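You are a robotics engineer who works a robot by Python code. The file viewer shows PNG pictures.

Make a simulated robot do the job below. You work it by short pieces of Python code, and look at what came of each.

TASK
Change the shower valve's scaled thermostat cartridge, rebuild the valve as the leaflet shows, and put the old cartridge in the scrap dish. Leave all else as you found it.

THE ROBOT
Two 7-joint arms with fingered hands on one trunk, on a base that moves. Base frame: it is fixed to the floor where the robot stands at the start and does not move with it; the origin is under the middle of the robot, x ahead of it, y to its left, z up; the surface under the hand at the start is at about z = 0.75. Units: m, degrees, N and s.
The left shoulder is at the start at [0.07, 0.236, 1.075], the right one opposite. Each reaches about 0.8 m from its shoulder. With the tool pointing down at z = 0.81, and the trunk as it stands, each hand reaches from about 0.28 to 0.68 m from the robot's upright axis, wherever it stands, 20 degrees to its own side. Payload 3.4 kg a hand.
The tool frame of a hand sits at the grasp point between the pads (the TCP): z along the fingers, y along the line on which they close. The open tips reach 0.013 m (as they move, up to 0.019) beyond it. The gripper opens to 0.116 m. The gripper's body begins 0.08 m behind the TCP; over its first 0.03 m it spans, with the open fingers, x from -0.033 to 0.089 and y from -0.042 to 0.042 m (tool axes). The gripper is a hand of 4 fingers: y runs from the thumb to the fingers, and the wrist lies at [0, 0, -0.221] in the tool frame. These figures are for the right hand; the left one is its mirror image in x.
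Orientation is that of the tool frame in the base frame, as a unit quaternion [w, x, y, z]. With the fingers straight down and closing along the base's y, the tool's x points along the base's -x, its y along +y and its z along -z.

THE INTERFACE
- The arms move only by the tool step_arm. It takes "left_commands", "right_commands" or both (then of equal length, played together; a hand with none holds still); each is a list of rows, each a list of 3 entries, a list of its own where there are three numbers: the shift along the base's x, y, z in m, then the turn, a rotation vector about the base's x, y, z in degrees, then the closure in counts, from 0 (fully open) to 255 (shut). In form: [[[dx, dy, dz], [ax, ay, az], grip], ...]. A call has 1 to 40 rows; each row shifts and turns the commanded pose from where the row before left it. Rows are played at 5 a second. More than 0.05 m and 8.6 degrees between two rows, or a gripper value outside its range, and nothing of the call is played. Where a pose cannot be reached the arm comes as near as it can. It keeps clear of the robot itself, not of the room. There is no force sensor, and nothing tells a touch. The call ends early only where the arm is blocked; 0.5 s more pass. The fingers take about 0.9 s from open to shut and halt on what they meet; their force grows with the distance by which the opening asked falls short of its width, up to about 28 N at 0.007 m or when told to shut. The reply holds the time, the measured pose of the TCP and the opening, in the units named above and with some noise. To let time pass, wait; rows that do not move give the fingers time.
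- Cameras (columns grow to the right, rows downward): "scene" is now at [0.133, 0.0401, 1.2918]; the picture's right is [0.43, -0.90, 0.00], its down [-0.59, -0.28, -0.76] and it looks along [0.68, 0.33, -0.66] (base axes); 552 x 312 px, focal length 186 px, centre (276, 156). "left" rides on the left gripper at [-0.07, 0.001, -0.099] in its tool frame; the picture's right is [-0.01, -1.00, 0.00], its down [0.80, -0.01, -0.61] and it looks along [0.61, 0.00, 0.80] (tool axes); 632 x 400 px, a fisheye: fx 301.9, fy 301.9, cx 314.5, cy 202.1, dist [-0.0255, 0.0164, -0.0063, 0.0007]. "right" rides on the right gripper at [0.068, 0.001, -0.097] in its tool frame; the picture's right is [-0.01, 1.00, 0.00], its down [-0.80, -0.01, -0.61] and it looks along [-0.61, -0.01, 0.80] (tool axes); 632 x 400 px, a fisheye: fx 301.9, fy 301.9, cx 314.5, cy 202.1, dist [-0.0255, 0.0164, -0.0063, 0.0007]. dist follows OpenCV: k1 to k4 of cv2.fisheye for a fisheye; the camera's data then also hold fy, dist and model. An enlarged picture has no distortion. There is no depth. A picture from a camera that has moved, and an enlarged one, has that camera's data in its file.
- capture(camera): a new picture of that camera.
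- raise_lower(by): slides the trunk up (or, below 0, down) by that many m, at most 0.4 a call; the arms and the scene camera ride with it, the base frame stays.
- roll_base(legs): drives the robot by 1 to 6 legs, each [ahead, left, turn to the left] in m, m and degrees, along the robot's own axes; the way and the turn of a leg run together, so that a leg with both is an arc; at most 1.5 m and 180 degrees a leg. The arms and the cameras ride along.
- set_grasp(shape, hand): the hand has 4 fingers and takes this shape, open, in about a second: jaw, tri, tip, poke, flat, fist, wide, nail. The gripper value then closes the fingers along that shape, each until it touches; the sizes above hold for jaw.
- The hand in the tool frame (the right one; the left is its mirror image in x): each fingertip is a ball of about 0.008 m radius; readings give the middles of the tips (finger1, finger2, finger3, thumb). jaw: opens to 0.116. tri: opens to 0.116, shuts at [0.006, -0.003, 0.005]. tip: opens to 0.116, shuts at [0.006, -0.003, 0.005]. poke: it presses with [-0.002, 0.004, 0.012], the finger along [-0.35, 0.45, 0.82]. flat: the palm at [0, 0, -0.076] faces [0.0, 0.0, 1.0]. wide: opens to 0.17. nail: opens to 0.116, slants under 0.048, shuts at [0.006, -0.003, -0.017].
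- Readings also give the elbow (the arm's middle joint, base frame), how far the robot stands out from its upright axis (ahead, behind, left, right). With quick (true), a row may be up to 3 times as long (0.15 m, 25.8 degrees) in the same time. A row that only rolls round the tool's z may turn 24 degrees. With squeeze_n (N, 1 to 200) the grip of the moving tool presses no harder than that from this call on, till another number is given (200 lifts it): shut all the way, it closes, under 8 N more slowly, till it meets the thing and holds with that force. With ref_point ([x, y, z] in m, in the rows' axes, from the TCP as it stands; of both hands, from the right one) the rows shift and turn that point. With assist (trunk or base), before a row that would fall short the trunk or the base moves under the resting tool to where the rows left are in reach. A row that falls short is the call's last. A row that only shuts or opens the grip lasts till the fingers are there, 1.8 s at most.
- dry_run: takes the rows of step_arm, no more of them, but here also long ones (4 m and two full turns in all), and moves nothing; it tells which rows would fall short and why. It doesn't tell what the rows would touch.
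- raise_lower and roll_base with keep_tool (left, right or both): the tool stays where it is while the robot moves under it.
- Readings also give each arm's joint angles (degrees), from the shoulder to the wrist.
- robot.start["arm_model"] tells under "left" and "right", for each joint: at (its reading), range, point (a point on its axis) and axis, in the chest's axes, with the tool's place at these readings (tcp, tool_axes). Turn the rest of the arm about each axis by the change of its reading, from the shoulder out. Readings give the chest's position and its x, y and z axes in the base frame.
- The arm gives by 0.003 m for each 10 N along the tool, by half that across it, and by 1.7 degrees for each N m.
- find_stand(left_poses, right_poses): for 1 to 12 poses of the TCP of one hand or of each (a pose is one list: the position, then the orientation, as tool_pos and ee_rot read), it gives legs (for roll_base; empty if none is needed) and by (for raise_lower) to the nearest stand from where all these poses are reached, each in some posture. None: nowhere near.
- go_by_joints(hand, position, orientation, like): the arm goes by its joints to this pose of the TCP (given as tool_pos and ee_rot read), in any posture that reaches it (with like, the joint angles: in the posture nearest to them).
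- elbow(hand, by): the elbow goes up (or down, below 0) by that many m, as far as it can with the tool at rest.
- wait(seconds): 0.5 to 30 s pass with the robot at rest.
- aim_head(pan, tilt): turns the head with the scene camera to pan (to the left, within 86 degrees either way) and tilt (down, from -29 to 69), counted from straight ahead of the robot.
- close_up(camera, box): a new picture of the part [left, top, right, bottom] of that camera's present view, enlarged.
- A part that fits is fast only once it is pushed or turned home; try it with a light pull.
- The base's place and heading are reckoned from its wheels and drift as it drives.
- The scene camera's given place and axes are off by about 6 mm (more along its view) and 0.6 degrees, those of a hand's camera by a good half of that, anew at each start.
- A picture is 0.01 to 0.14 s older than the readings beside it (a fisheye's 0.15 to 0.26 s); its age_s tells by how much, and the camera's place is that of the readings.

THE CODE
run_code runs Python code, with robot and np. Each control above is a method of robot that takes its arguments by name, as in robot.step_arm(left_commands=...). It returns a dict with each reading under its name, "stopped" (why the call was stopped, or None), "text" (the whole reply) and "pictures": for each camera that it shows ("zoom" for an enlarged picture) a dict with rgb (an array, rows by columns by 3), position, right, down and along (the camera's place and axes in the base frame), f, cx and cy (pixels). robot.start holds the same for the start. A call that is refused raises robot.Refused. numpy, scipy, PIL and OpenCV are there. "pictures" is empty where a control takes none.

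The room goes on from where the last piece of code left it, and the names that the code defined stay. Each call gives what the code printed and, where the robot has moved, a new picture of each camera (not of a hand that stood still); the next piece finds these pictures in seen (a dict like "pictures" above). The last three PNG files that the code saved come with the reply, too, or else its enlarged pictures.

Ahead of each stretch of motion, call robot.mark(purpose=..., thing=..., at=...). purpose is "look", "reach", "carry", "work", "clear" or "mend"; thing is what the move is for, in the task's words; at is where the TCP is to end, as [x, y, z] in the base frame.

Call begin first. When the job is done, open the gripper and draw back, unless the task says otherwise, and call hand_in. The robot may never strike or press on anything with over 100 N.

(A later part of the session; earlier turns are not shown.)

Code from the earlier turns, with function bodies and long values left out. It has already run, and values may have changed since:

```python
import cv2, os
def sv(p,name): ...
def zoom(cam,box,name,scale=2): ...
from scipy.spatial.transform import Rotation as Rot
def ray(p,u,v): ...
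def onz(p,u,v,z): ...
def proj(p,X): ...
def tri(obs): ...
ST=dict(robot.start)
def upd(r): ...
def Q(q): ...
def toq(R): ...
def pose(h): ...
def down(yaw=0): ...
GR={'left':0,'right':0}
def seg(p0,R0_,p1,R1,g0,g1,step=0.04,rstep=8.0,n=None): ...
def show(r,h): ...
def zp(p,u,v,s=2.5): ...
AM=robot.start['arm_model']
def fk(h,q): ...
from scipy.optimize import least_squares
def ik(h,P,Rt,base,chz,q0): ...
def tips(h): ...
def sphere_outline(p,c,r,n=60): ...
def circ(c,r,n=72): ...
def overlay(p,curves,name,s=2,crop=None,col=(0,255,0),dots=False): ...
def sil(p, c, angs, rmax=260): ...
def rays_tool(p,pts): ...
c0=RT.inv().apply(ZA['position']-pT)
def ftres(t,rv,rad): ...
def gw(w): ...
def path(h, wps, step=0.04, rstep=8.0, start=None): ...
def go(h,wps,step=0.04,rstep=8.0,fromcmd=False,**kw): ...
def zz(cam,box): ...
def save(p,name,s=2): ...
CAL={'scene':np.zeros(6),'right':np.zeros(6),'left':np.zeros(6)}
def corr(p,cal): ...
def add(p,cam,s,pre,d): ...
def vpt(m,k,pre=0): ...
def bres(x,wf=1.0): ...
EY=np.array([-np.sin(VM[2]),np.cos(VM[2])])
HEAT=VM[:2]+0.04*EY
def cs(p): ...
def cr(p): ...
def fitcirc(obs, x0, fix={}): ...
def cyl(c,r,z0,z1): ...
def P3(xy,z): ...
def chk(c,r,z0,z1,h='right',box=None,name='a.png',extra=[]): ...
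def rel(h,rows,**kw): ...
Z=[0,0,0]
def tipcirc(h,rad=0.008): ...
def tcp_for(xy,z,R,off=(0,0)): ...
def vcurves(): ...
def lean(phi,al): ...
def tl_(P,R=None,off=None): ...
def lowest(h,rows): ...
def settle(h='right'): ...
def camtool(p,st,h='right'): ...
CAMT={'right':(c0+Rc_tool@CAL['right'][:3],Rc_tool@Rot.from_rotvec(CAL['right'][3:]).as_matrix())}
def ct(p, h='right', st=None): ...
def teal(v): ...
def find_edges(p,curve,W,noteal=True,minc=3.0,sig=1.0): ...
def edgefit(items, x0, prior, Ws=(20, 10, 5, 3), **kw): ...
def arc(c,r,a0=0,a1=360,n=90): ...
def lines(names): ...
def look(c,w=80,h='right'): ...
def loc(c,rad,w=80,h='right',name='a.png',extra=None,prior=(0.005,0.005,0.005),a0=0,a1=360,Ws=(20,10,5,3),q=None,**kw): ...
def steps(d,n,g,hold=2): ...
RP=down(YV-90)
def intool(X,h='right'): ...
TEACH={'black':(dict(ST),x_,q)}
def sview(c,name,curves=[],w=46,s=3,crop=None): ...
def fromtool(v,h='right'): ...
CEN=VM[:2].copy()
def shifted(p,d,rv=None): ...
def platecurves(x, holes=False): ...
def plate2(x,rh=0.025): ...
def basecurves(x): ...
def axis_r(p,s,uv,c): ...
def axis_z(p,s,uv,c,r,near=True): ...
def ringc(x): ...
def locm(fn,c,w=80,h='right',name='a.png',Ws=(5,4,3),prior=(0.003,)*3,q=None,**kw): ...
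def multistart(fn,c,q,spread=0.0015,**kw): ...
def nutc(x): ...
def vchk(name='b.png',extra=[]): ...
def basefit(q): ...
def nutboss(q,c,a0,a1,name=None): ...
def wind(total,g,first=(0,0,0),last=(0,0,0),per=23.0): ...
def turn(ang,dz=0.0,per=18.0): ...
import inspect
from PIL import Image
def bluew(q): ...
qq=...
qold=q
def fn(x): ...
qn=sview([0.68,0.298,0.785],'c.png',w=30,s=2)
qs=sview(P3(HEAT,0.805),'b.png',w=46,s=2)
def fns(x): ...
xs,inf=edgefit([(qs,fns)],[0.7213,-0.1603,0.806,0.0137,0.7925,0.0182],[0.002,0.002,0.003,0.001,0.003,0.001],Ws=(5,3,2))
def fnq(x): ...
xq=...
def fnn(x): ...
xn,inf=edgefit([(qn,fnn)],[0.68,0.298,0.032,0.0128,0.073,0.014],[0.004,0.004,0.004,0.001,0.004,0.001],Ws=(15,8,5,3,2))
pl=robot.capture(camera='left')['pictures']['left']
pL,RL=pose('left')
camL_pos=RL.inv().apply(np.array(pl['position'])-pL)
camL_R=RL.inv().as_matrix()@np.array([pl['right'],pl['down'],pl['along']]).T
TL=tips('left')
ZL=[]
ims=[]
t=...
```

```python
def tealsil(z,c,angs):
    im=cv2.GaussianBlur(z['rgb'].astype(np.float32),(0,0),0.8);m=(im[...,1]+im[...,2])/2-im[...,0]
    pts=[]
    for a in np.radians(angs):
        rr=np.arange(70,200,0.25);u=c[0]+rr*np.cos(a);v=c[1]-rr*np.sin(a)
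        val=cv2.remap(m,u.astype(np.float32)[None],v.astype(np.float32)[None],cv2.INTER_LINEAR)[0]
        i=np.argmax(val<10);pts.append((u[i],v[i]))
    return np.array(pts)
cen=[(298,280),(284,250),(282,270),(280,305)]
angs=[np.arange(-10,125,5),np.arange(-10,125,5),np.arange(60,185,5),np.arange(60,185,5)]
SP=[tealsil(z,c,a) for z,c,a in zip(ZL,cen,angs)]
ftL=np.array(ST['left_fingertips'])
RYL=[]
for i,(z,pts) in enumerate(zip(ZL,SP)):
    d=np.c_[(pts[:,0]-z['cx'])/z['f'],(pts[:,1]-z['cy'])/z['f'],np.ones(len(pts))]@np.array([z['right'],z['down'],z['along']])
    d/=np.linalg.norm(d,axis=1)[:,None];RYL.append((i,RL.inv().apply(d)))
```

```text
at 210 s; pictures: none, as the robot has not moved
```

```python
z=zz('left',[110,105,200,195]);print({k:v for k,v in z.items() if k!='rgb'})
print({k:v for k,v in pl.items() if k!='rgb'})
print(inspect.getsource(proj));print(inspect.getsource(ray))
try: print(rad,c0)
except Exception as e: print(e)
```

```text
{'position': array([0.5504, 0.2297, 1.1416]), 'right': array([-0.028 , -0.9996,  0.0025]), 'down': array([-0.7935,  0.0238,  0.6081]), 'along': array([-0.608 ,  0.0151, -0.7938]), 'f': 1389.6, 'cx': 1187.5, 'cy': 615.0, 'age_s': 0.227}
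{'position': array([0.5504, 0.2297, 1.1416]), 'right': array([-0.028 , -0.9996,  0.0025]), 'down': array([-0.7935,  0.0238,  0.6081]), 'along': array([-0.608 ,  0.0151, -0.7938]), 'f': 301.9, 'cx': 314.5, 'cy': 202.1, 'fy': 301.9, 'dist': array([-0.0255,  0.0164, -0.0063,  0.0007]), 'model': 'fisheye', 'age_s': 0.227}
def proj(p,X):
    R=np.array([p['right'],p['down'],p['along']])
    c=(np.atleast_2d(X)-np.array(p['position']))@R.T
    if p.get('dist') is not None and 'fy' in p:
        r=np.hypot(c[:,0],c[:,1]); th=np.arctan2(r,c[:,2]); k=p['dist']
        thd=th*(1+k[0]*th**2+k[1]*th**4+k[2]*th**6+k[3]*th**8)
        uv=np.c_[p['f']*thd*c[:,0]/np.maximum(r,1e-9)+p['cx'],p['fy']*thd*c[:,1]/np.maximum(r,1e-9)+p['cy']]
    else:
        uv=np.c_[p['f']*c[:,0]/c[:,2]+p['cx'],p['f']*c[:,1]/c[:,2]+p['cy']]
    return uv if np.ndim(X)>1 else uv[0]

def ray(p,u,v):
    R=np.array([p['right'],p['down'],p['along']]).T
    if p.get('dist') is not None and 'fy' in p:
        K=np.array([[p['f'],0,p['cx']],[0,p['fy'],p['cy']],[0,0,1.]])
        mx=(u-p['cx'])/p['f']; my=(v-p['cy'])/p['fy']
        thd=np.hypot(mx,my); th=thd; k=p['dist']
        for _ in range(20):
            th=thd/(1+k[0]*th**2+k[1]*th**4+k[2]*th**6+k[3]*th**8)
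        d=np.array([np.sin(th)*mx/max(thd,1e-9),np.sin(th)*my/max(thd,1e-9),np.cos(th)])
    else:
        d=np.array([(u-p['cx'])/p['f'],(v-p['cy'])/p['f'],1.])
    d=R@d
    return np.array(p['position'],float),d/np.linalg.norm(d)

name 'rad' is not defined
at 210 s; pictures: 441_zoom.png
```

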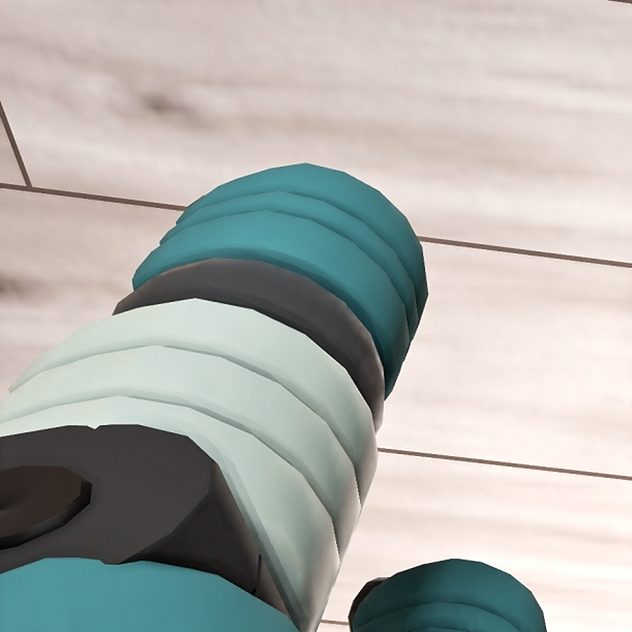

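```python
def ftresL(t,rv,rad):
    o=camL_pos+t;out=[]
    for i,d in RYL:
        d=Rot.from_rotvec(rv).apply(d);out.append(np.linalg.norm(np.cross(ftL[i]-o,d),axis=1)-rad)
    return np.concatenate(out)*1000
for radf in (0.008,0.0085,0.009,None):
    def f(y):
        return np.r_[ftresL(y[:3],y[3:6],y[6] if radf is None else radf)/1.0,y[:3]/0.004*0.5,y[3:6]/np.radians(0.35)*0.5,(y[6]-0.0085)/0.002*0.5]
    s=least_squares(f,[0,0,0,0,0,0,0.0085],loss='soft_l1',f_scale=0.5,x_scale=[1e-3]*3+[3e-3]*3+[1e-3])
    print(radf,s.x[:3]*1000,np.degrees(s.x[3:6]),s.x[6],np.sqrt(np.mean(s.fun[:-7]**2)))
# the same for the right camera with its stored outlines
try:
    for radf in (0.008,0.0085,0.009,None):
        def f2(y):
            return np.r_[ftres(y[:3],y[3:6],y[6] if radf is None else radf)/1.0,y[:3]/0.004*0.5,y[3:6]/np.radians(0.35)*0.5,(y[6]-0.0085)/0.002*0.5]
        s2=least_squares(f2,[0,0,0,0,0,0,0.0085],loss='soft_l1',f_scale=0.5,x_scale=[1e-3]*3+[3e-3]*3+[1e-3])
        print('R',radf,c0+s2.x[:3],np.degrees(s2.x[3:6]),s2.x[6],np.sqrt(np.mean(s2.fun[:-7]**2)))
except Exception as e: print('err',e)
print(CAL)
```

```text
0.008 [ 5.1072 -1.7473  1.2511] [-0.1408  0.5186 -0.856 ] 0.0085 0.25251775956017214
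0.0085 [ 4.7028 -1.7524  2.3757] [-0.1437  0.7185 -0.8659] 0.0085 0.34730511857942054
0.009 [ 4.2914 -1.7432  3.478 ] [-0.1415  0.9203 -0.8756] 0.0085 0.4411449562735525
None [ 5.5819 -1.7179 -0.0456] [-0.1298  0.2979 -0.8378] 0.007417063479595815 0.18687628741718848
R 0.008 [ 0.0722  0.0017 -0.1081] [ 0.3268  0.0259 -0.0648] 0.0085 0.12698991807505955
R 0.0085 [ 0.0726  0.0017 -0.1072] [ 0.3258 -0.0448 -0.0669] 0.0085 0.1986834374843563
R 0.009 [ 0.0729  0.0017 -0.1064] [ 0.3108 -0.1139 -0.074 ] 0.0085 0.29750201458520137
R None [ 0.0722  0.0017 -0.1082] [ 0.325   0.0348 -0.0652] 0.00793917463715706 0.12494330545095615
{'scene': array([-0.002 ,  0.0005,  0.0112,  0.0015, -0.0025, -0.0043]), 'right': array([-0.0006,  0.0024, -0.0104,  0.0004,  0.002 ,  0.0024]), 'left': array([0., 0., 0., 0., 0., 0.])}
at 210 s; pictures: none, as the robot has not moved
```

```python
ftL=np.array([[-0.019,0.066,0.005],[0.019,0.066,0.005],[0.019,-0.066,0.005],[-0.019,-0.066,0.005]])
def f(y): return np.r_[ftresL(y[:3],y[3:6],0.008)/1.0,y[:3]/0.004*0.5,y[3:6]/np.radians(0.35)*0.5]
s=least_squares(f,np.zeros(6),loss='soft_l1',f_scale=0.5,x_scale=[1e-3]*3+[3e-3]*3)
print(s.x[:3]*1000,np.degrees(s.x[3:6]),np.sqrt(np.mean(s.fun[:-6]**2)))
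CAMT['left']=(camL_pos+s.x[:3],Rot.from_rotvec(s.x[3:6]).as_matrix()@camL_R)
print(CAMT['left'])
base=ST['robot x, y, heading'];chz=ST['chest position'][2];print(base,chz,AM['left']['range'])
q0=np.array(ST['left_joint angles'])
for yaw in (0,-30,-60,-90,-120,60,90,180):
    print(yaw,[ik('left',P,down(yaw),base,chz,q0) for P in ([0.7215,-0.16,0.788],[0.7215,-0.16,0.88],[0.62,-0.02,0.765],[0.682,0.301,0.765])])
```

```text
[ 4.2926 -2.3629  1.5716] [-0.1076  0.9088 -0.5914] 0.26874555075234297
(array([-0.0657, -0.0017, -0.0963]), array([[-0.0163,  0.7852,  0.6191],
       [-0.9999, -0.0137, -0.0088],
       [ 0.0016, -0.619 ,  0.7853]]))
[0.1874, -0.1082, -1.9] 1.1321 [[-66.0, 170.0], [-23.0, 147.0], [-147.0, 147.0], [2.0, 144.0], [-164.0, 164.0], [-115.0, 115.0], [-172.0, 172.0]]
0 [(array([-66., 147.,  47., 110.,  96., -30., 162.]), 149.3), (array([-66., 147.,  58., 106., 102., -42., 159.]), 116.6), (array([-66., 147.,  38., 115.,  93., -38., 164.]), 49.4), (array([-66., 130.,  21.,  81., 121., -47., 101.]), 0.0)]
-30 [(array([-66., 147.,  47., 110.,  96., -30., 132.]), 149.3), (array([-66., 147.,  58., 106., 102., -42., 129.]), 116.6), (array([-66., 147.,  38., 115.,  93., -38., 134.]), 49.4), (array([-66., 130.,  21.,  81., 121., -47.,  71.]), 0.0)]
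-60 [(array([-66., 147.,  47., 110.,  96., -30., 102.]), 149.3), (array([-66., 147.,  58., 106., 102., -42.,  99.]), 116.6), (array([-66., 147.,  38., 115.,  93., -38., 104.]), 49.4), (array([-66., 130.,  21.,  81., 121., -47.,  41.]), 0.0)]
-90 [(array([-66., 147.,  47., 110.,  96., -30.,  72.]), 149.3), (array([-66., 147.,  58., 106., 102., -42.,  69.]), 116.6), (array([-66., 147.,  38., 115.,  93., -38.,  74.]), 49.4), (array([-66., 130.,  21.,  81., 121., -47.,  11.]), 0.0)]
-120 [(array([-66., 147.,  47., 110.,  96., -30.,  42.]), 149.3), (array([-66., 147.,  58., 106., 102., -42.,  39.]), 116.6), (array([-66., 147.,  38., 115.,  93., -38.,  44.]), 49.4), (array([-66., 130.,  21.,  81., 121., -47., -19.]), 0.0)]
60 [(array([-66., 147.,  40., 103., 139., -22., 172.]), 161.8), (array([-66., 147.,  50.,  97., 138., -34., 172.]), 138.1), (array([-66., 147.,  30., 105., 137., -28., 172.]), 79.5), (array([-66., 130.,  21.,  81., 121., -47., 161.]), 0.0)]
90 [(array([-66., 147.,  34., 106., 164.,  -9., 172.]), 172.1), (array([-66., 147.,  41., 100., 164., -19., 172.]), 158.8), (array([-66., 147.,  22., 109., 164., -11., 172.]), 97.7), (array([-62., 147.,  -0.,  81., 156., -36., 172.]), 1.4)]
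180 [(array([-66., 147.,  47., 110.,  96., -30., -18.]), 149.4), (array([-66., 147.,  58., 106., 102., -42., -21.]), 116.6), (array([-66., 147.,  38., 115.,  93., -38., -16.]), 49.4), (array([-66., 130.,  21.,  81., 121., -47., -79.]), 0.0)]
at 210 s; pictures: none, as the robot has not moved
```

```python
rng=np.random.default_rng(0);lo,hi=np.array(AM['left']['range']).T
def multi(h,P,Rt,n=25):
    lo,hi=np.array(AM[h]['range']).T;out=[]
    for i in range(n):
        q,e=ik(h,P,Rt,base,chz,lo+(hi-lo)*rng.uniform(0.1,0.9,7))
        if e<1: out.append((float(np.min(np.minimum(q-lo,hi-q)[:6])),q))
    out.sort(key=lambda t:-t[0]);return out
for P in ([0.7215,-0.16,0.788],[0.7215,-0.16,0.88],[0.62,-0.02,0.765],[0.682,0.301,0.765]):
    print(P);[print('  ',m,q) for m,q in multi('left',P,down(-60))[:5]]
for yaw in (-12,-57,-102):
    rows,g_,e_=path('left',[([0.62,0.05,0.97],down(yaw/2),0),([0.7215,-0.16,0.88],down(yaw),0),([0.7215,-0.16,0.788],down(yaw),0)])
    d=robot.dry_run(left_commands=rows);print(yaw,len(rows),d['text'][:900])
```

```text
[0.7215, -0.16, 0.788]
   19.0 [  73.   -4.  -85.   47. -107.   83.  -96.]
   19.0 [ 76.  -4. -91.  47.  80. -80.  84.]
   18.0 [ 78.  -5. -97.  47. -94.  78. -95.]
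   17.0 [  86.   -6. -113.   47.  -77.   71.  -96.]
   14.0 [  90.   -9. -123.   47.  114.  -67.   83.]
[0.7215, -0.16, 0.88]
   22.0 [ 86.  -1. -90.  55.  87. -88.  88.]
   22.0 [ 87.  -1. -92.  55.  89. -87.  88.]
   22.0 [ 82.  -1. -83.  55.  79. -92.  87.]
   21.0 [ 80.  -2. -79.  55.  76. -93.  87.]
   21.0 [  92.   -2. -100.   55.  -82.   83.  -92.]
[0.62, -0.02, 0.765]
   42.0 [  80.   34. -104.  101.   77.  -73.  102.]
   42.0 [  80.   34. -104.  101. -103.   73.  -78.]
   40.0 [  83.   33. -107.  101.   79.  -70.  103.]
   35.0 [  87.   32. -112.  101.  -98.   67.  -77.]
   24.0 [ 54.  33. -73. 101.  60. -91.  95.]
[0.682, 0.301, 0.765]
   45.0 [  72.   66.  -92.   81.  -94.   70. -133.]
   45.0 [  79.   66. -102.   81.  -91.   68. -132.]
   42.0 [  81.   66. -105.   81.  -90.   67. -132.]
   41.0 [  82.   66. -106.   81.  -90.   67. -132.]
   39.0 [ 56.  66. -71.  81.  79. -76.  47.]
-12 17 left hand would fall short: row 10, 11, 12, 13, 14, 15, 16, 17 (row 10: joint 1, 2 at its end (1 is at the shoulder); short by 0.03 m and 1.0 degrees; no clear posture reaches the last pose from here; it does with the base 0.1 m ahead and 0.0 to the left; it does with the tool turned by [-29.0, 6.0, 0.0] degrees about the base axes; with assist the robot looks for a place from which the rows are in reach)
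left fingertips at the last pose, as now bent (base frame): [[0.753, -0.1, 0.782], [0.716, -0.092, 0.782], [0.688, -0.221, 0.782], [0.725, -0.229, 0.782]]
-57 17 left hand would fall short: row 10, 11, 12, 13, 14, 15, 16, 17 (row 10: joint 1, 2 at its end (1 is at the shoulder); short by 0.03 m and 3.0 degrees; no clear posture reaches the last pose from here; it does with the base 0.1 m ahead and 0.0 to the left; it does with the tool turned by [16.0, -25.0, 0.0] degrees about the base axes; with assist the robot looks for a place from which the rows are in reach)
left fingertips at the last pose, as now bent (base frame): [[0.786, -0.141, 0.782], [0.766, -0.109, 0.782], [0.655, -0.181, 0.782], [0.676, -0.212, 0.782]]
-102 17 left hand would fall short: row 10, 11, 12, 13, 14, 15, 16, 17 (row 10: joint 1, 2 at its end (1 is at the shoulder); short by 0.03 m and 6.0 degrees; no clear posture reaches the last pose from here; it does with the base 0.1 m ahead and 0.0 to the left; it does with the tool turned by [16.0, -25.0, 0.0] degrees about the base axes; with assist the robot looks for a place from which the rows are in reach)
left fingertips at the last pose, as now bent (base frame): [[0.781, -0.193, 0.782], [0.789, -0.156, 0.782], [0.66, -0.128, 0.782], [0.652, -0.165, 0.782]]
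at 210 s; pictures: scene
```

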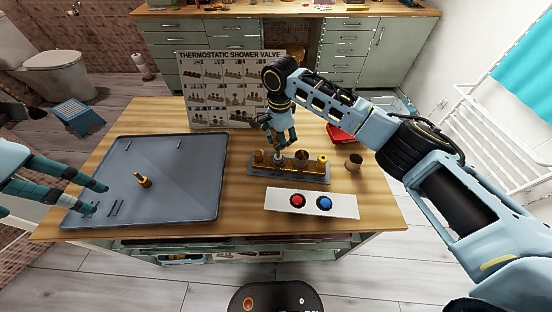

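```python
robot.mark(purpose='carry',thing='HEAT nut (held aside)',at=[0.63,-0.41,0.90])
r=go('right',[([0.715,-0.18,0.905],down(-50),255,1),([0.63,-0.41,0.90],down(15),255,9)])
base=ST['robot x, y, heading'];chz=ST['chest position'][2]
qa=np.array(ST['left_joint angles'])
Rb=Rot.from_euler('z',base[2],degrees=True);o=np.array([base[0]+0.002,base[1],chz])
for P in ([0.7215,-0.16,0.90],[0.66,-0.03,0.95]):
    qb,e=ik('left',P,RP,base,chz,np.array([82,-1,-83,55,79,-92,45.]));print(P,qb,e)
    for t in np.linspace(0,1,9):
        p,R,pts=fk('left',qa+(qb-qa)*t);print('  ',np.round(Rb.apply(p)+o,3),np.round(Rb.apply(R[:,2]),2))
```

```text
t 212.7 stopped None right pos [ 0.629  -0.4098  0.901 ] rot [-0.2  0.  14.9] w 0.025
   err mm [-1.   0.2  1. ] rows 10 chest [0.1858, -0.1123, 1.1271]
[0.7215, -0.16, 0.9] [ 84.  -1. -81.  55.  80. -94.  46.] 0.0
   [0.481 0.234 1.045] [ 0.  0. -1.]
   [0.499 0.277 1.019] [ 0.04 -0.22 -0.97]
   [0.523 0.288 0.968] [ 0.08 -0.47 -0.88]
   [0.565 0.248 0.91 ] [ 0.07 -0.68 -0.73]
   [0.616 0.156 0.872] [-0.04 -0.8  -0.6 ]
   [0.654 0.033 0.865] [-0.21 -0.8  -0.56]
   [ 0.667 -0.08   0.872] [-0.34 -0.65 -0.68]
   [ 0.677 -0.148  0.877] [-0.3  -0.37 -0.88]
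   [ 0.724 -0.157  0.899] [-0.  0. -1.]
[0.66, -0.03, 0.95] [  85.   31.  -76.   97.   87. -102.   55.] 0.0
   [0.481 0.234 1.045] [ 0.  0. -1.]
   [0.492 0.252 1.025] [ 0.01 -0.14 -0.99]
   [0.511 0.25  0.998] [ 0.02 -0.3  -0.95]
   [0.539 0.222 0.97 ] [ 0.01 -0.45 -0.89]
   [0.573 0.169 0.953] [-0.04 -0.54 -0.84]
   [0.602 0.1   0.948] [-0.11 -0.55 -0.83]
   [0.621 0.032 0.951] [-0.16 -0.46 -0.87]
   [ 0.635 -0.017  0.951] [-0.14 -0.27 -0.95]
   [ 0.659 -0.029  0.953] [ 0.  0. -1.]
at 213 s; pictures: scene, right
```

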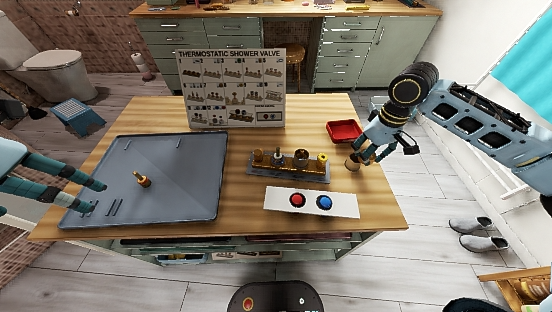

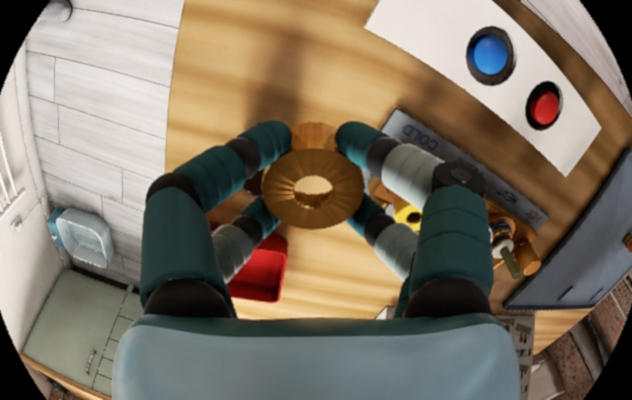

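```python
P=[0.685,-0.08,0.945]
qb,e=ik('left',P,RP,base,chz,np.array([82,20,-83,85,79,-95,50.]));print(qb,e)
for t in np.linspace(0,1,9):
    p,R,pts=fk('left',qa+(qb-qa)*t);tp=Rb.apply(p+np.array([[x,y,0.013] for x in(-.03,.03) for y in(-.074,.074)])@R.T)+o
    print('  ',np.round(Rb.apply(p)+o,3),round(tp[:,2].min(),3),np.round(Rb.apply(np.array(pts)[3])+o,2))
robot.mark(purpose='reach',thing='old cartridge',at=[0.7215,-0.160,0.788])
r=upd(robot.set_grasp(shape='nail',hand='left'));GR['left']=0
qq=RP.as_quat();quat=[qq[3],qq[0],qq[1],qq[2]]
r=upd(robot.go_by_joints(hand='left',position=P,orientation=[float(v) for v in quat],like=[float(v) for v in qb]));show(r,'left');print(r['left_joint angles'],r['left_elbow'],r['chest position'])
```

```text
[  86.   19.  -78.   84.   85. -100.   53.] 0.0
Traceback (most recent call last):
  File "code107", line 5, in <module>
    print('  ',np.round(Rb.apply(p)+o,3),round(tp[:,2].min(),3),np.round(Rb.apply(np.array(pts)[3])+o,2))
                                                                                  ~~~~~~~~~~~~~^^^
IndexError: index 3 is out of bounds for axis 0 with size 3
at 213 s; pictures: none, as the robot has not moved
```

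```python
low=[]
for t in np.linspace(0,1,9):
    p,R,pts=fk('left',qa+(qb-qa)*t);tp=Rb.apply(p+np.array([[x,y,0.013] for x in(-.03,.03) for y in(-.074,.074)])@R.T)+o
    low.append(tp[:,2].min());print('  ',np.round(Rb.apply(p)+o,3),round(tp[:,2].min(),3),np.round(Rb.apply(np.array(pts))+o,2))
assert min(low)>0.86
robot.mark(purpose='reach',thing='old cartridge',at=[0.7215,-0.160,0.788])
r=upd(robot.set_grasp(shape='nail',hand='left'));GR['left']=0
qq=RP.as_quat();quat=[qq[3],qq[0],qq[1],qq[2]]
r=upd(robot.go_by_joints(hand='left',position=P,orientation=[float(v) for v in quat],like=[float(v) for v in qb]));show(r,'left');print(r['left_joint angles'],r['left_elbow'],r['chest position'])
```

```text
[0.481 0.234 1.045] 1.032 [0.26 0.4  1.13]
   [0.494 0.26  1.024] 0.998 [0.24 0.4  1.09]
   [0.515 0.261 0.99 ] 0.949 [0.25 0.39 1.04]
   [0.549 0.229 0.955] 0.901 [0.28 0.37 1.  ]
   [0.59  0.163 0.934] 0.872 [0.33 0.34 0.97]
   [0.624 0.075 0.931] 0.869 [0.39 0.3  0.96]
   [ 0.642 -0.01   0.937] 0.884 [0.46 0.26 0.99]
   [ 0.653 -0.07   0.94 ] 0.904 [0.51 0.22 1.04]
   [ 0.683 -0.085  0.946] 0.932 [0.53 0.18 1.12]
t 218.5 stopped None left pos [ 0.6849 -0.0805  0.9448] rot [   0.1    0.3 -102.5] w 0.1161
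[87.4, 20.3, -78.9, 84.2, 86.3, -100.0, 52.9] [0.5286, 0.1823, 1.1199] [0.1871, -0.1141, 1.1246]
at 218 s; pictures: scene, left
```

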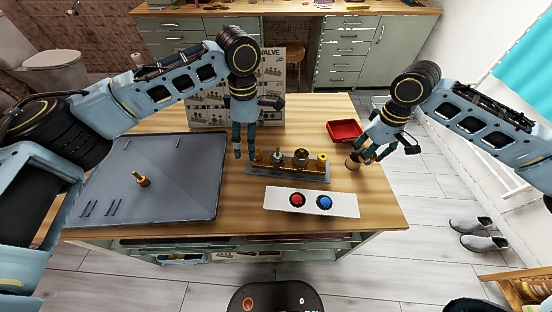

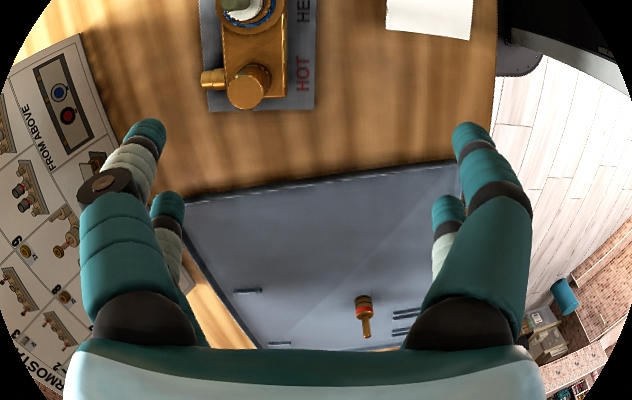

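```python
qs=vchk('b.png')
print(basefit(qs))
qL1=ct(zz('left',[170,0,350,140]),'left')
overlay(qL1,[arc(P3(CEN+0.112*EY,0.815),0.015),arc([0.7215,-0.160,0.782],0.029)]+lines([('bafl','bafr'),('bafl','babl'),('bafr','babr')]),'a.png',1.5,dots=True)
```

```text
(array([0.3, 0.5]), np.float64(-0.48), {'n': 189, 'inl': 185, 'med': 0.26})
at 218 s; pictures: b.png, a.png
```

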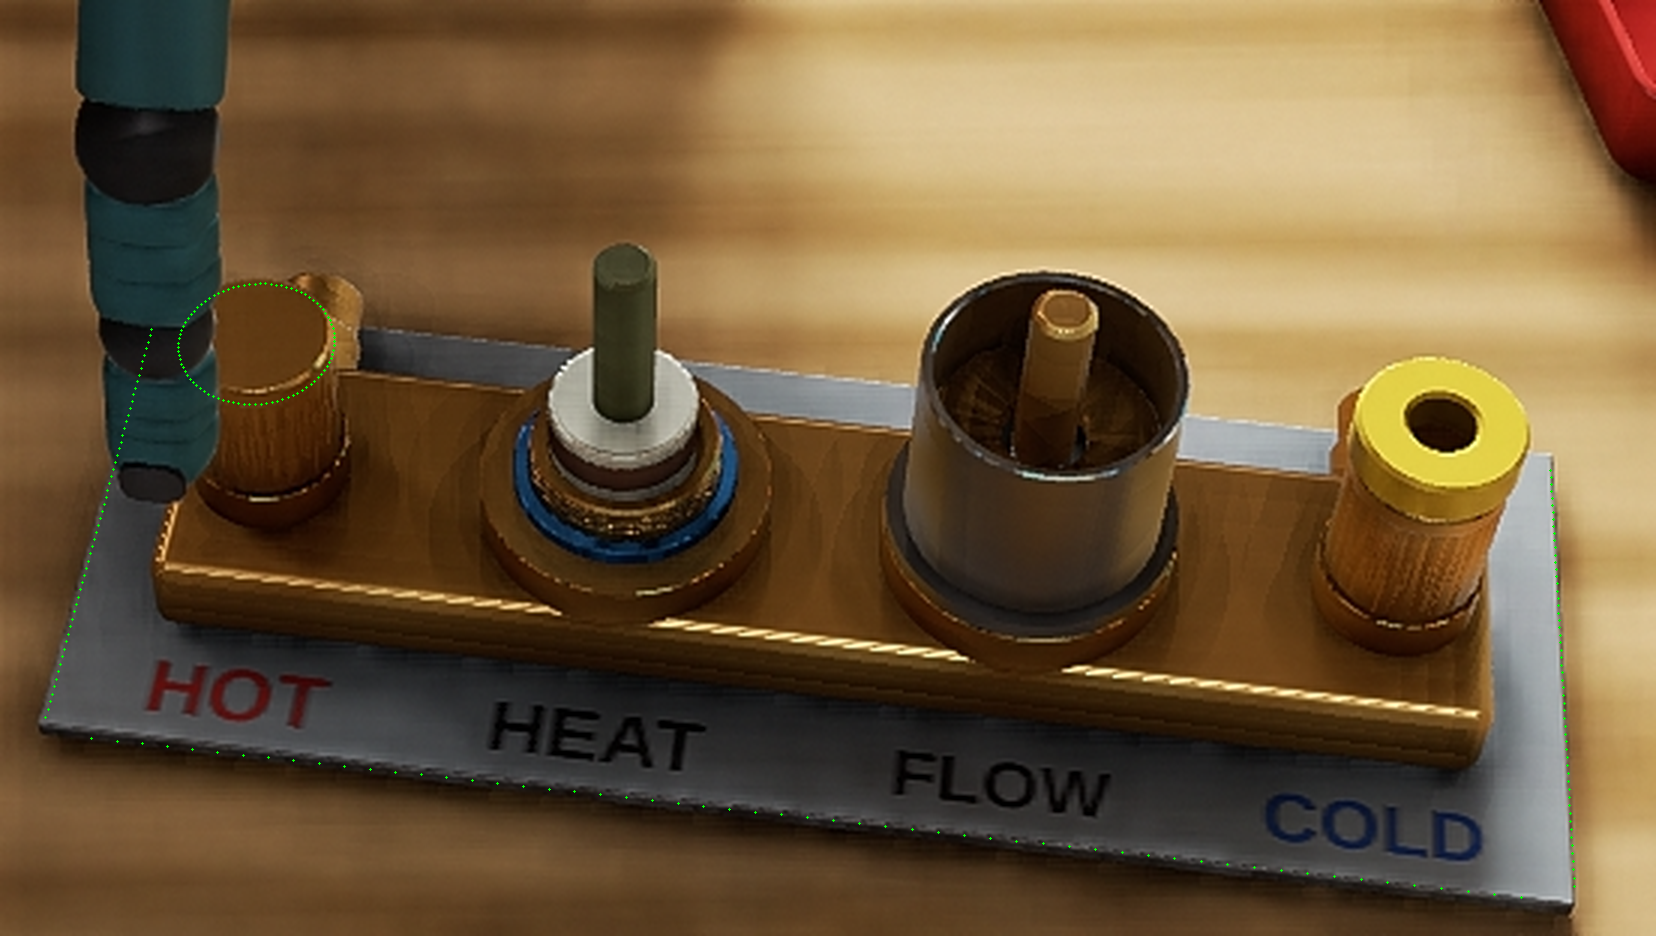

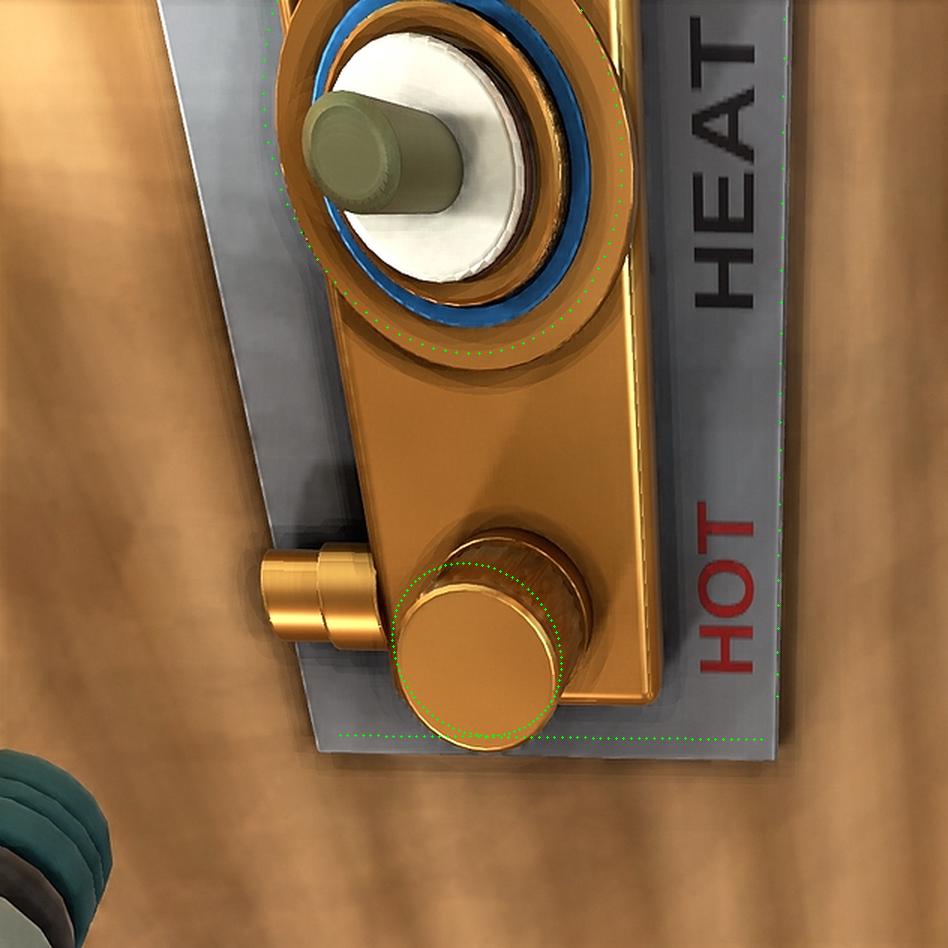

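```python
HX=np.array([0.7210,-0.1600]);gN=gw(0.022)
stL1=dict(ST)
r=go('left',[([0.716,-0.150,0.888],RP,gN,4),(P3(HX,0.845),RP,gN,2),(P3(HX,0.845),RP,gN,2)])
print(r['left_joint angles'],r['left_fingertips'])
qL2=look(P3(HX,0.83),95,'left');stL2=dict(ST)
overlay(qL2,[arc(P3(HX,0.782),0.0285),arc(P3(HX,0.8075),0.0133),arc(P3(HX,0.847),0.0042,n=30)]+[sphere_outline(qL2,t,0.008) for t in tips('left')],'a.png',1.5,dots=True)
```

```text
t 220.6 stopped None left pos [ 0.7194 -0.1589  0.8439] rot [  -0.1    0.  -101.9] w 0.0199
   err mm [-1.6  1.1 -1.1] rows 8 chest [0.1876, -0.1142, 1.1246]
[79.5, 0.5, -84.0, 56.6, 78.1, -88.9, 45.8] [[-0.0185, 0.0161, -0.0211], [0.0193, 0.0161, -0.0193], [0.0186, -0.0162, -0.0194], [-0.0194, -0.0156, -0.0195]]
at 221 s; pictures: scene, left, a.png
```

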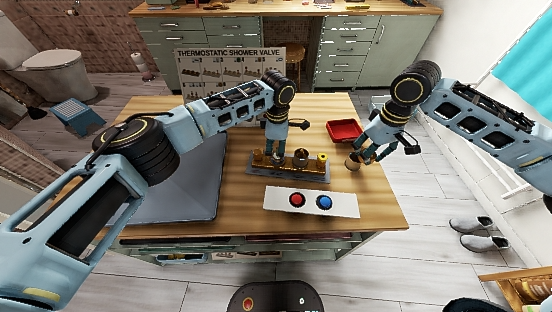

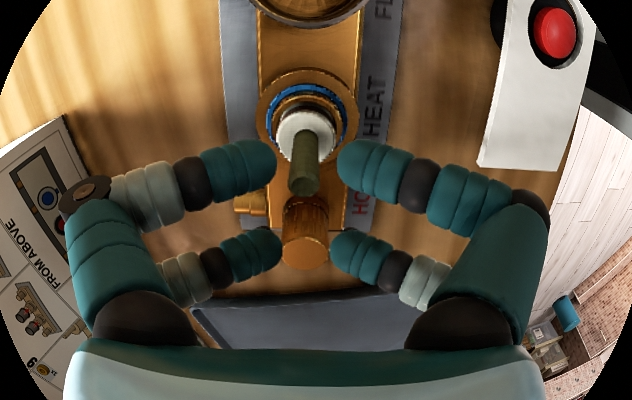

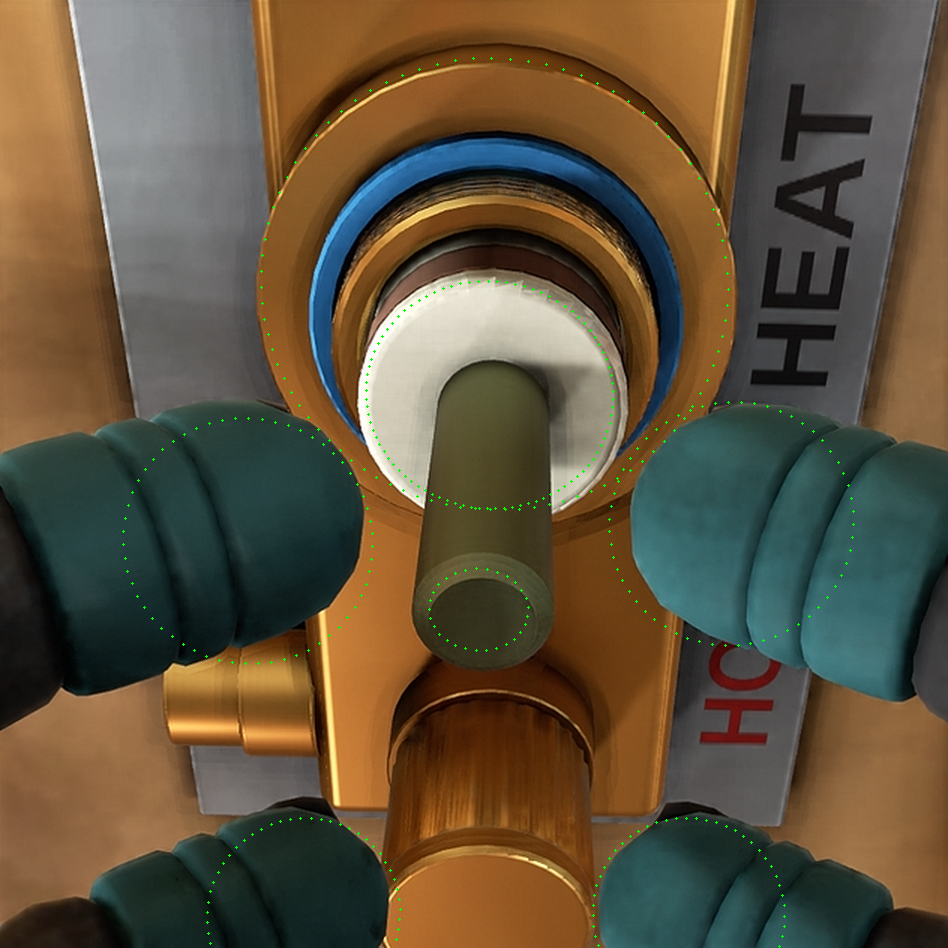

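```python
r=rel('left',[[[0.0005,-0.0003,-0.02],Z,gN],[[0,0,-0.02],Z,gN],[[0,0,-0.011],Z,gN],[Z,Z,gN],[Z,Z,gN]])
def cartc(x): return [arc(x[:3],0.0133,0,360,70),arc([x[0],x[1],x[2]+0.0402],0.0043,0,360,30)]
x,q=locm(cartc,[0.721,-0.160,0.8075],80,'left',Ws=(14,8,5,3))
print(intool(x,'left')*1000,ST['left_fingertips']);tipcirc('left')
```

```text
t 221.7 stopped None left pos [ 0.7217 -0.1605  0.7936] rot [  -0.3    0.  -101.9] w 0.0215
loc [ 0.7207 -0.1631  0.8109] {'n': 46, 'inl': 38, 'med': 0.56}
[ -2.8528  -0.4818 -17.2934] [[-0.019, 0.0185, -0.0172], [0.0197, 0.0189, -0.0179], [0.0186, -0.0178, -0.017], [-0.0195, -0.0189, -0.0171]]
tips centre [ 0.722  -0.1607] r 0.0187 res [-0.5  0.6 -0.6  0.5] z [0.8108 0.8114 0.8106 0.8108]
at 222 s; pictures: scene, left, a.png
```

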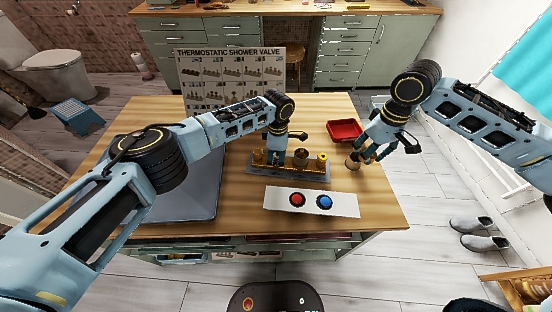

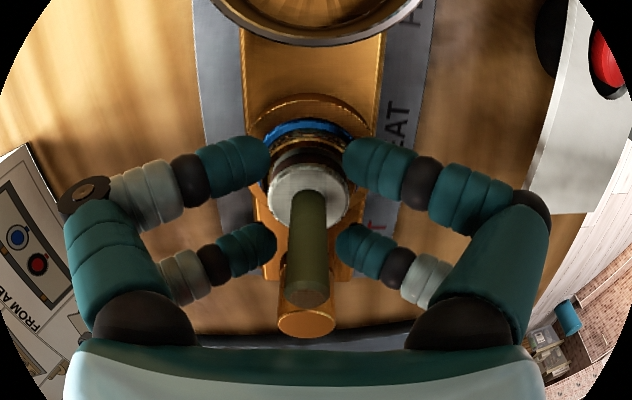

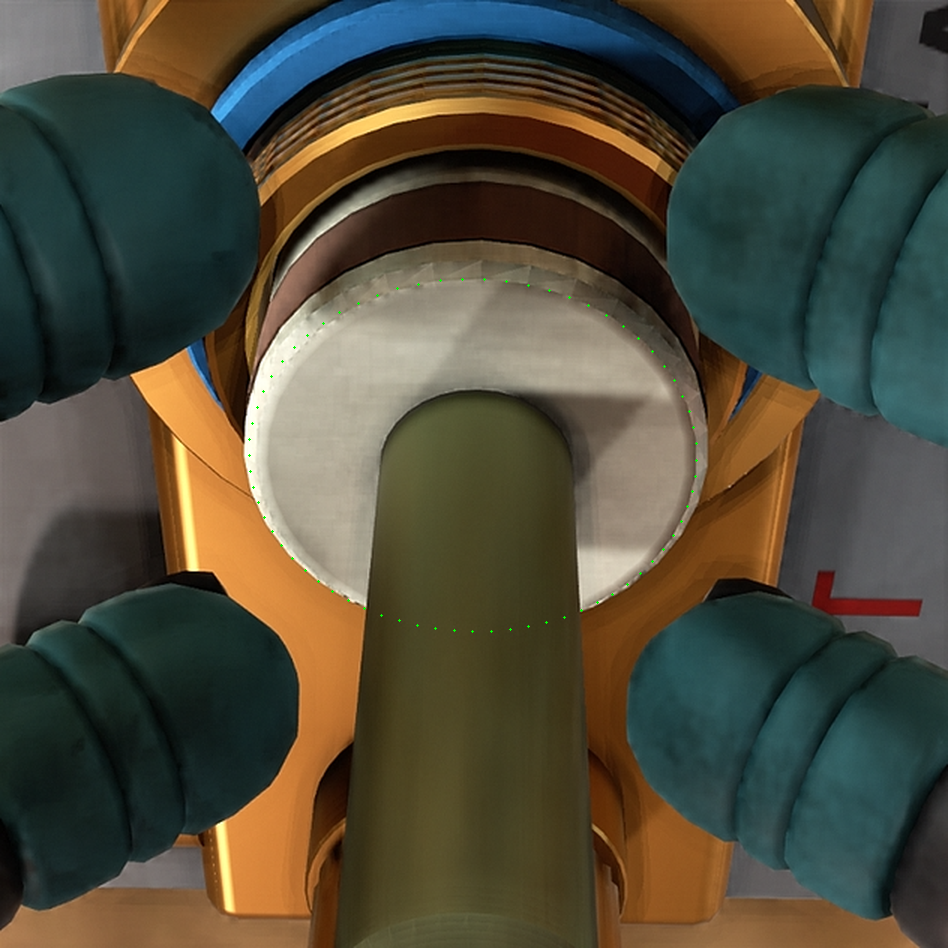

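```python
qL3=look(P3(HX,0.825),100,'left');stL3=dict(ST)
def f2(x): return [arc([x[0],x[1],x[2]],x[4],0,360,70),arc([x[0],x[1],x[3]],0.0043,0,360,30)]
x,inf=edgefit([(qL2,f2),(qL3,f2)],[0.721,-0.160,0.8075,0.8475,0.0135],[0.002,0.002,0.002,0.002,0.0005],Ws=(10,6,4,3));print(x,inf)
overlay(qL3,f2(x),'b.png',1.5,dots=True)
r=rel('left',[[[-0.0007,0.0002,-0.003],Z,gN],[[0,0,-0.003],Z,gN],[Z,Z,gN],[Z,Z,255],[Z,Z,255]],squeeze_n=14)
print(ST['left_fingertips']);tipcirc('left')
q=look(P3(HX,0.82),100,'left');overlay(q,f2(x),'a.png',1.5,dots=True)
```

```text
[ 0.7212 -0.1582  0.8053  0.8456  0.0149] {'n': 114, 'inl': 83, 'med': 0.57}
t 223.6 stopped None left pos [ 0.7213 -0.1601  0.7876] rot [  -0.1    0.  -101.9] w 0.0113
[[-0.0186, 0.0129, -0.0172], [0.0194, 0.0141, -0.0165], [0.0192, -0.0143, -0.017], [-0.0189, -0.0137, -0.0168]]
tips centre [ 0.7212 -0.1594] r 0.0155 res [-0.2  0.2 -0.2  0.2] z [0.8048 0.8041 0.8046 0.8044]
at 224 s; pictures: scene, left, b.png, a.png
```

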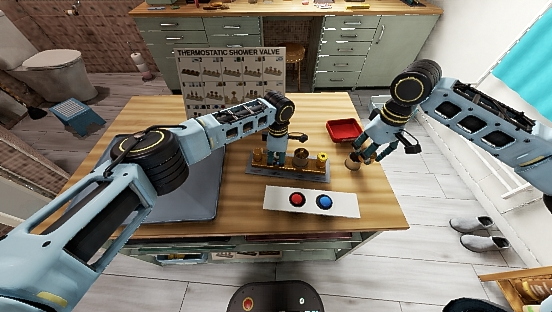

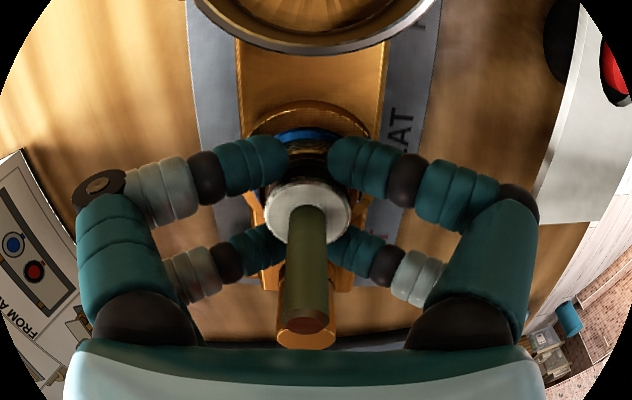

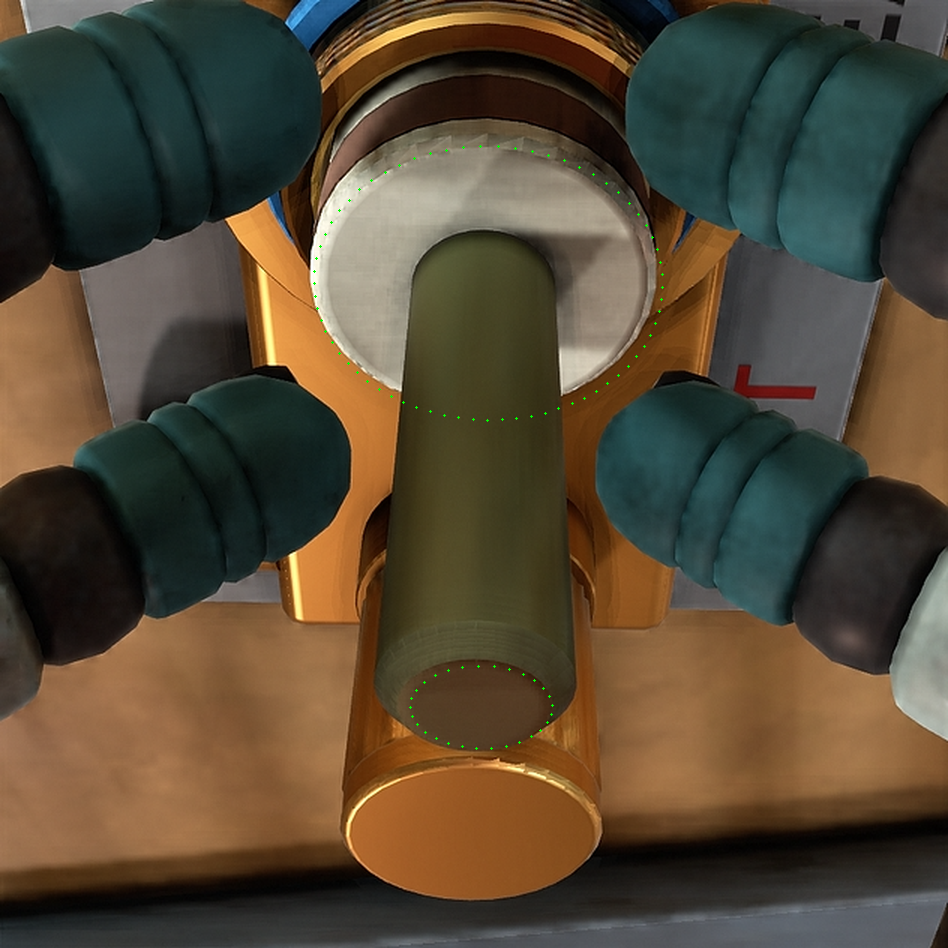

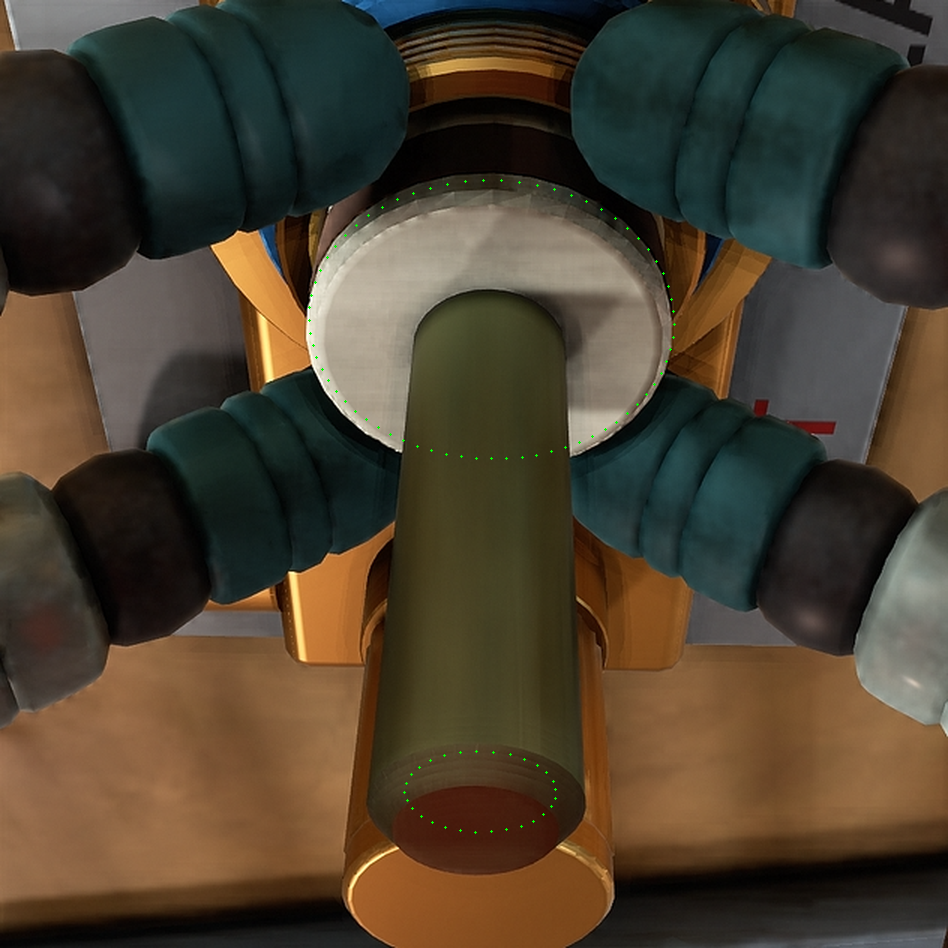

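```python
TEACH['cart']=(dict(ST),q)
robot.mark(purpose='work',thing='old cartridge',at=[0.7213,-0.160,0.80])
r=rel('left',[[[0,0,0.0015],Z,255]]*4+[[Z,Z,255]]*2)
print(ST['left_fingertips']);tipcirc('left')
q=look(P3(HX,0.82),100,'left');Image.fromarray(np.hstack([TEACH['cart'][1]['rgb'],q['rgb']])).save('a.png')
```

```text
t 224.9 stopped None left pos [ 0.7211 -0.16    0.788 ] rot [  -0.3    0.3 -101.9] w 0.0105
[[-0.0185, 0.0137, -0.017], [0.0194, 0.0141, -0.0165], [0.0192, -0.0143, -0.017], [-0.0189, -0.0137, -0.0168]]
tips centre [ 0.7212 -0.1595] r 0.0156 res [-0.1  0.1 -0.1  0.1] z [0.8049 0.8044 0.8051 0.8049]
at 225 s; pictures: scene, a.png
```

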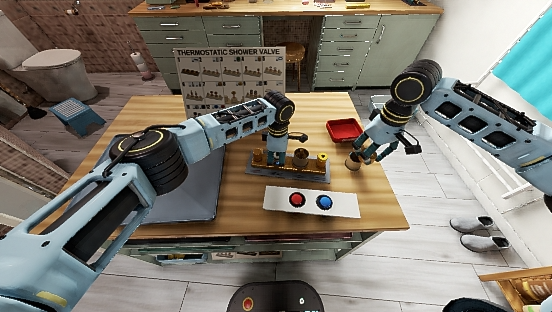

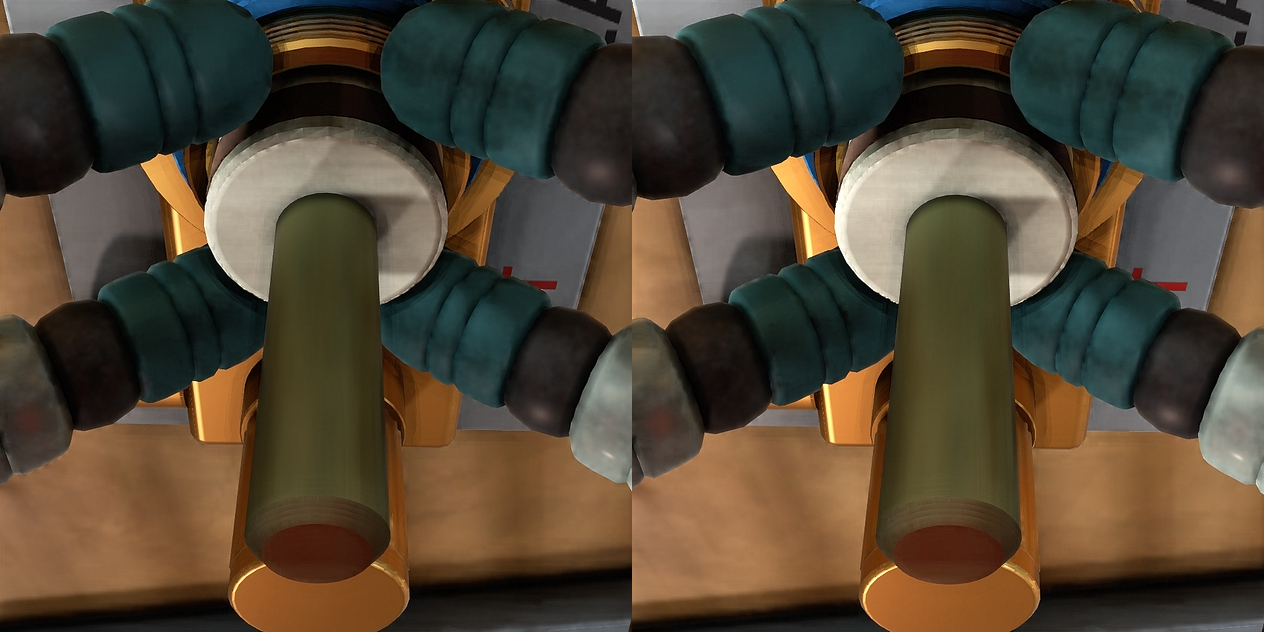

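```python
ps=robot.capture(camera='scene')['pictures']['scene'];uv=proj(cs(ps),P3(HX,0.80))
q1=cs(zz('scene',[uv[0]-23,uv[1]-13,uv[0]+23,uv[1]+13]));overlay(q1,[],'a.png',2)
pr=robot.capture(camera='right')['pictures']['right'];uv=proj(ct(pr),P3(HX,0.80));print(uv)
q2=ct(zz('right',[uv[0]-30,uv[1]-30,uv[0]+30,uv[1]+30]));overlay(q2,[],'b.png',1.5)
pl=robot.capture(camera='left')['pictures']['left']
q3=ct(zz('left',[255,115,365,225]),'left');im=(np.clip(q3['rgb']/255.,0,1)**0.55*255).astype(np.uint8);Image.fromarray(im).resize((1100,1100),Image.LANCZOS).save('c.png')
```

```text
[502.0977 244.7468]
at 225 s; pictures: a.png, b.png, c.png
```

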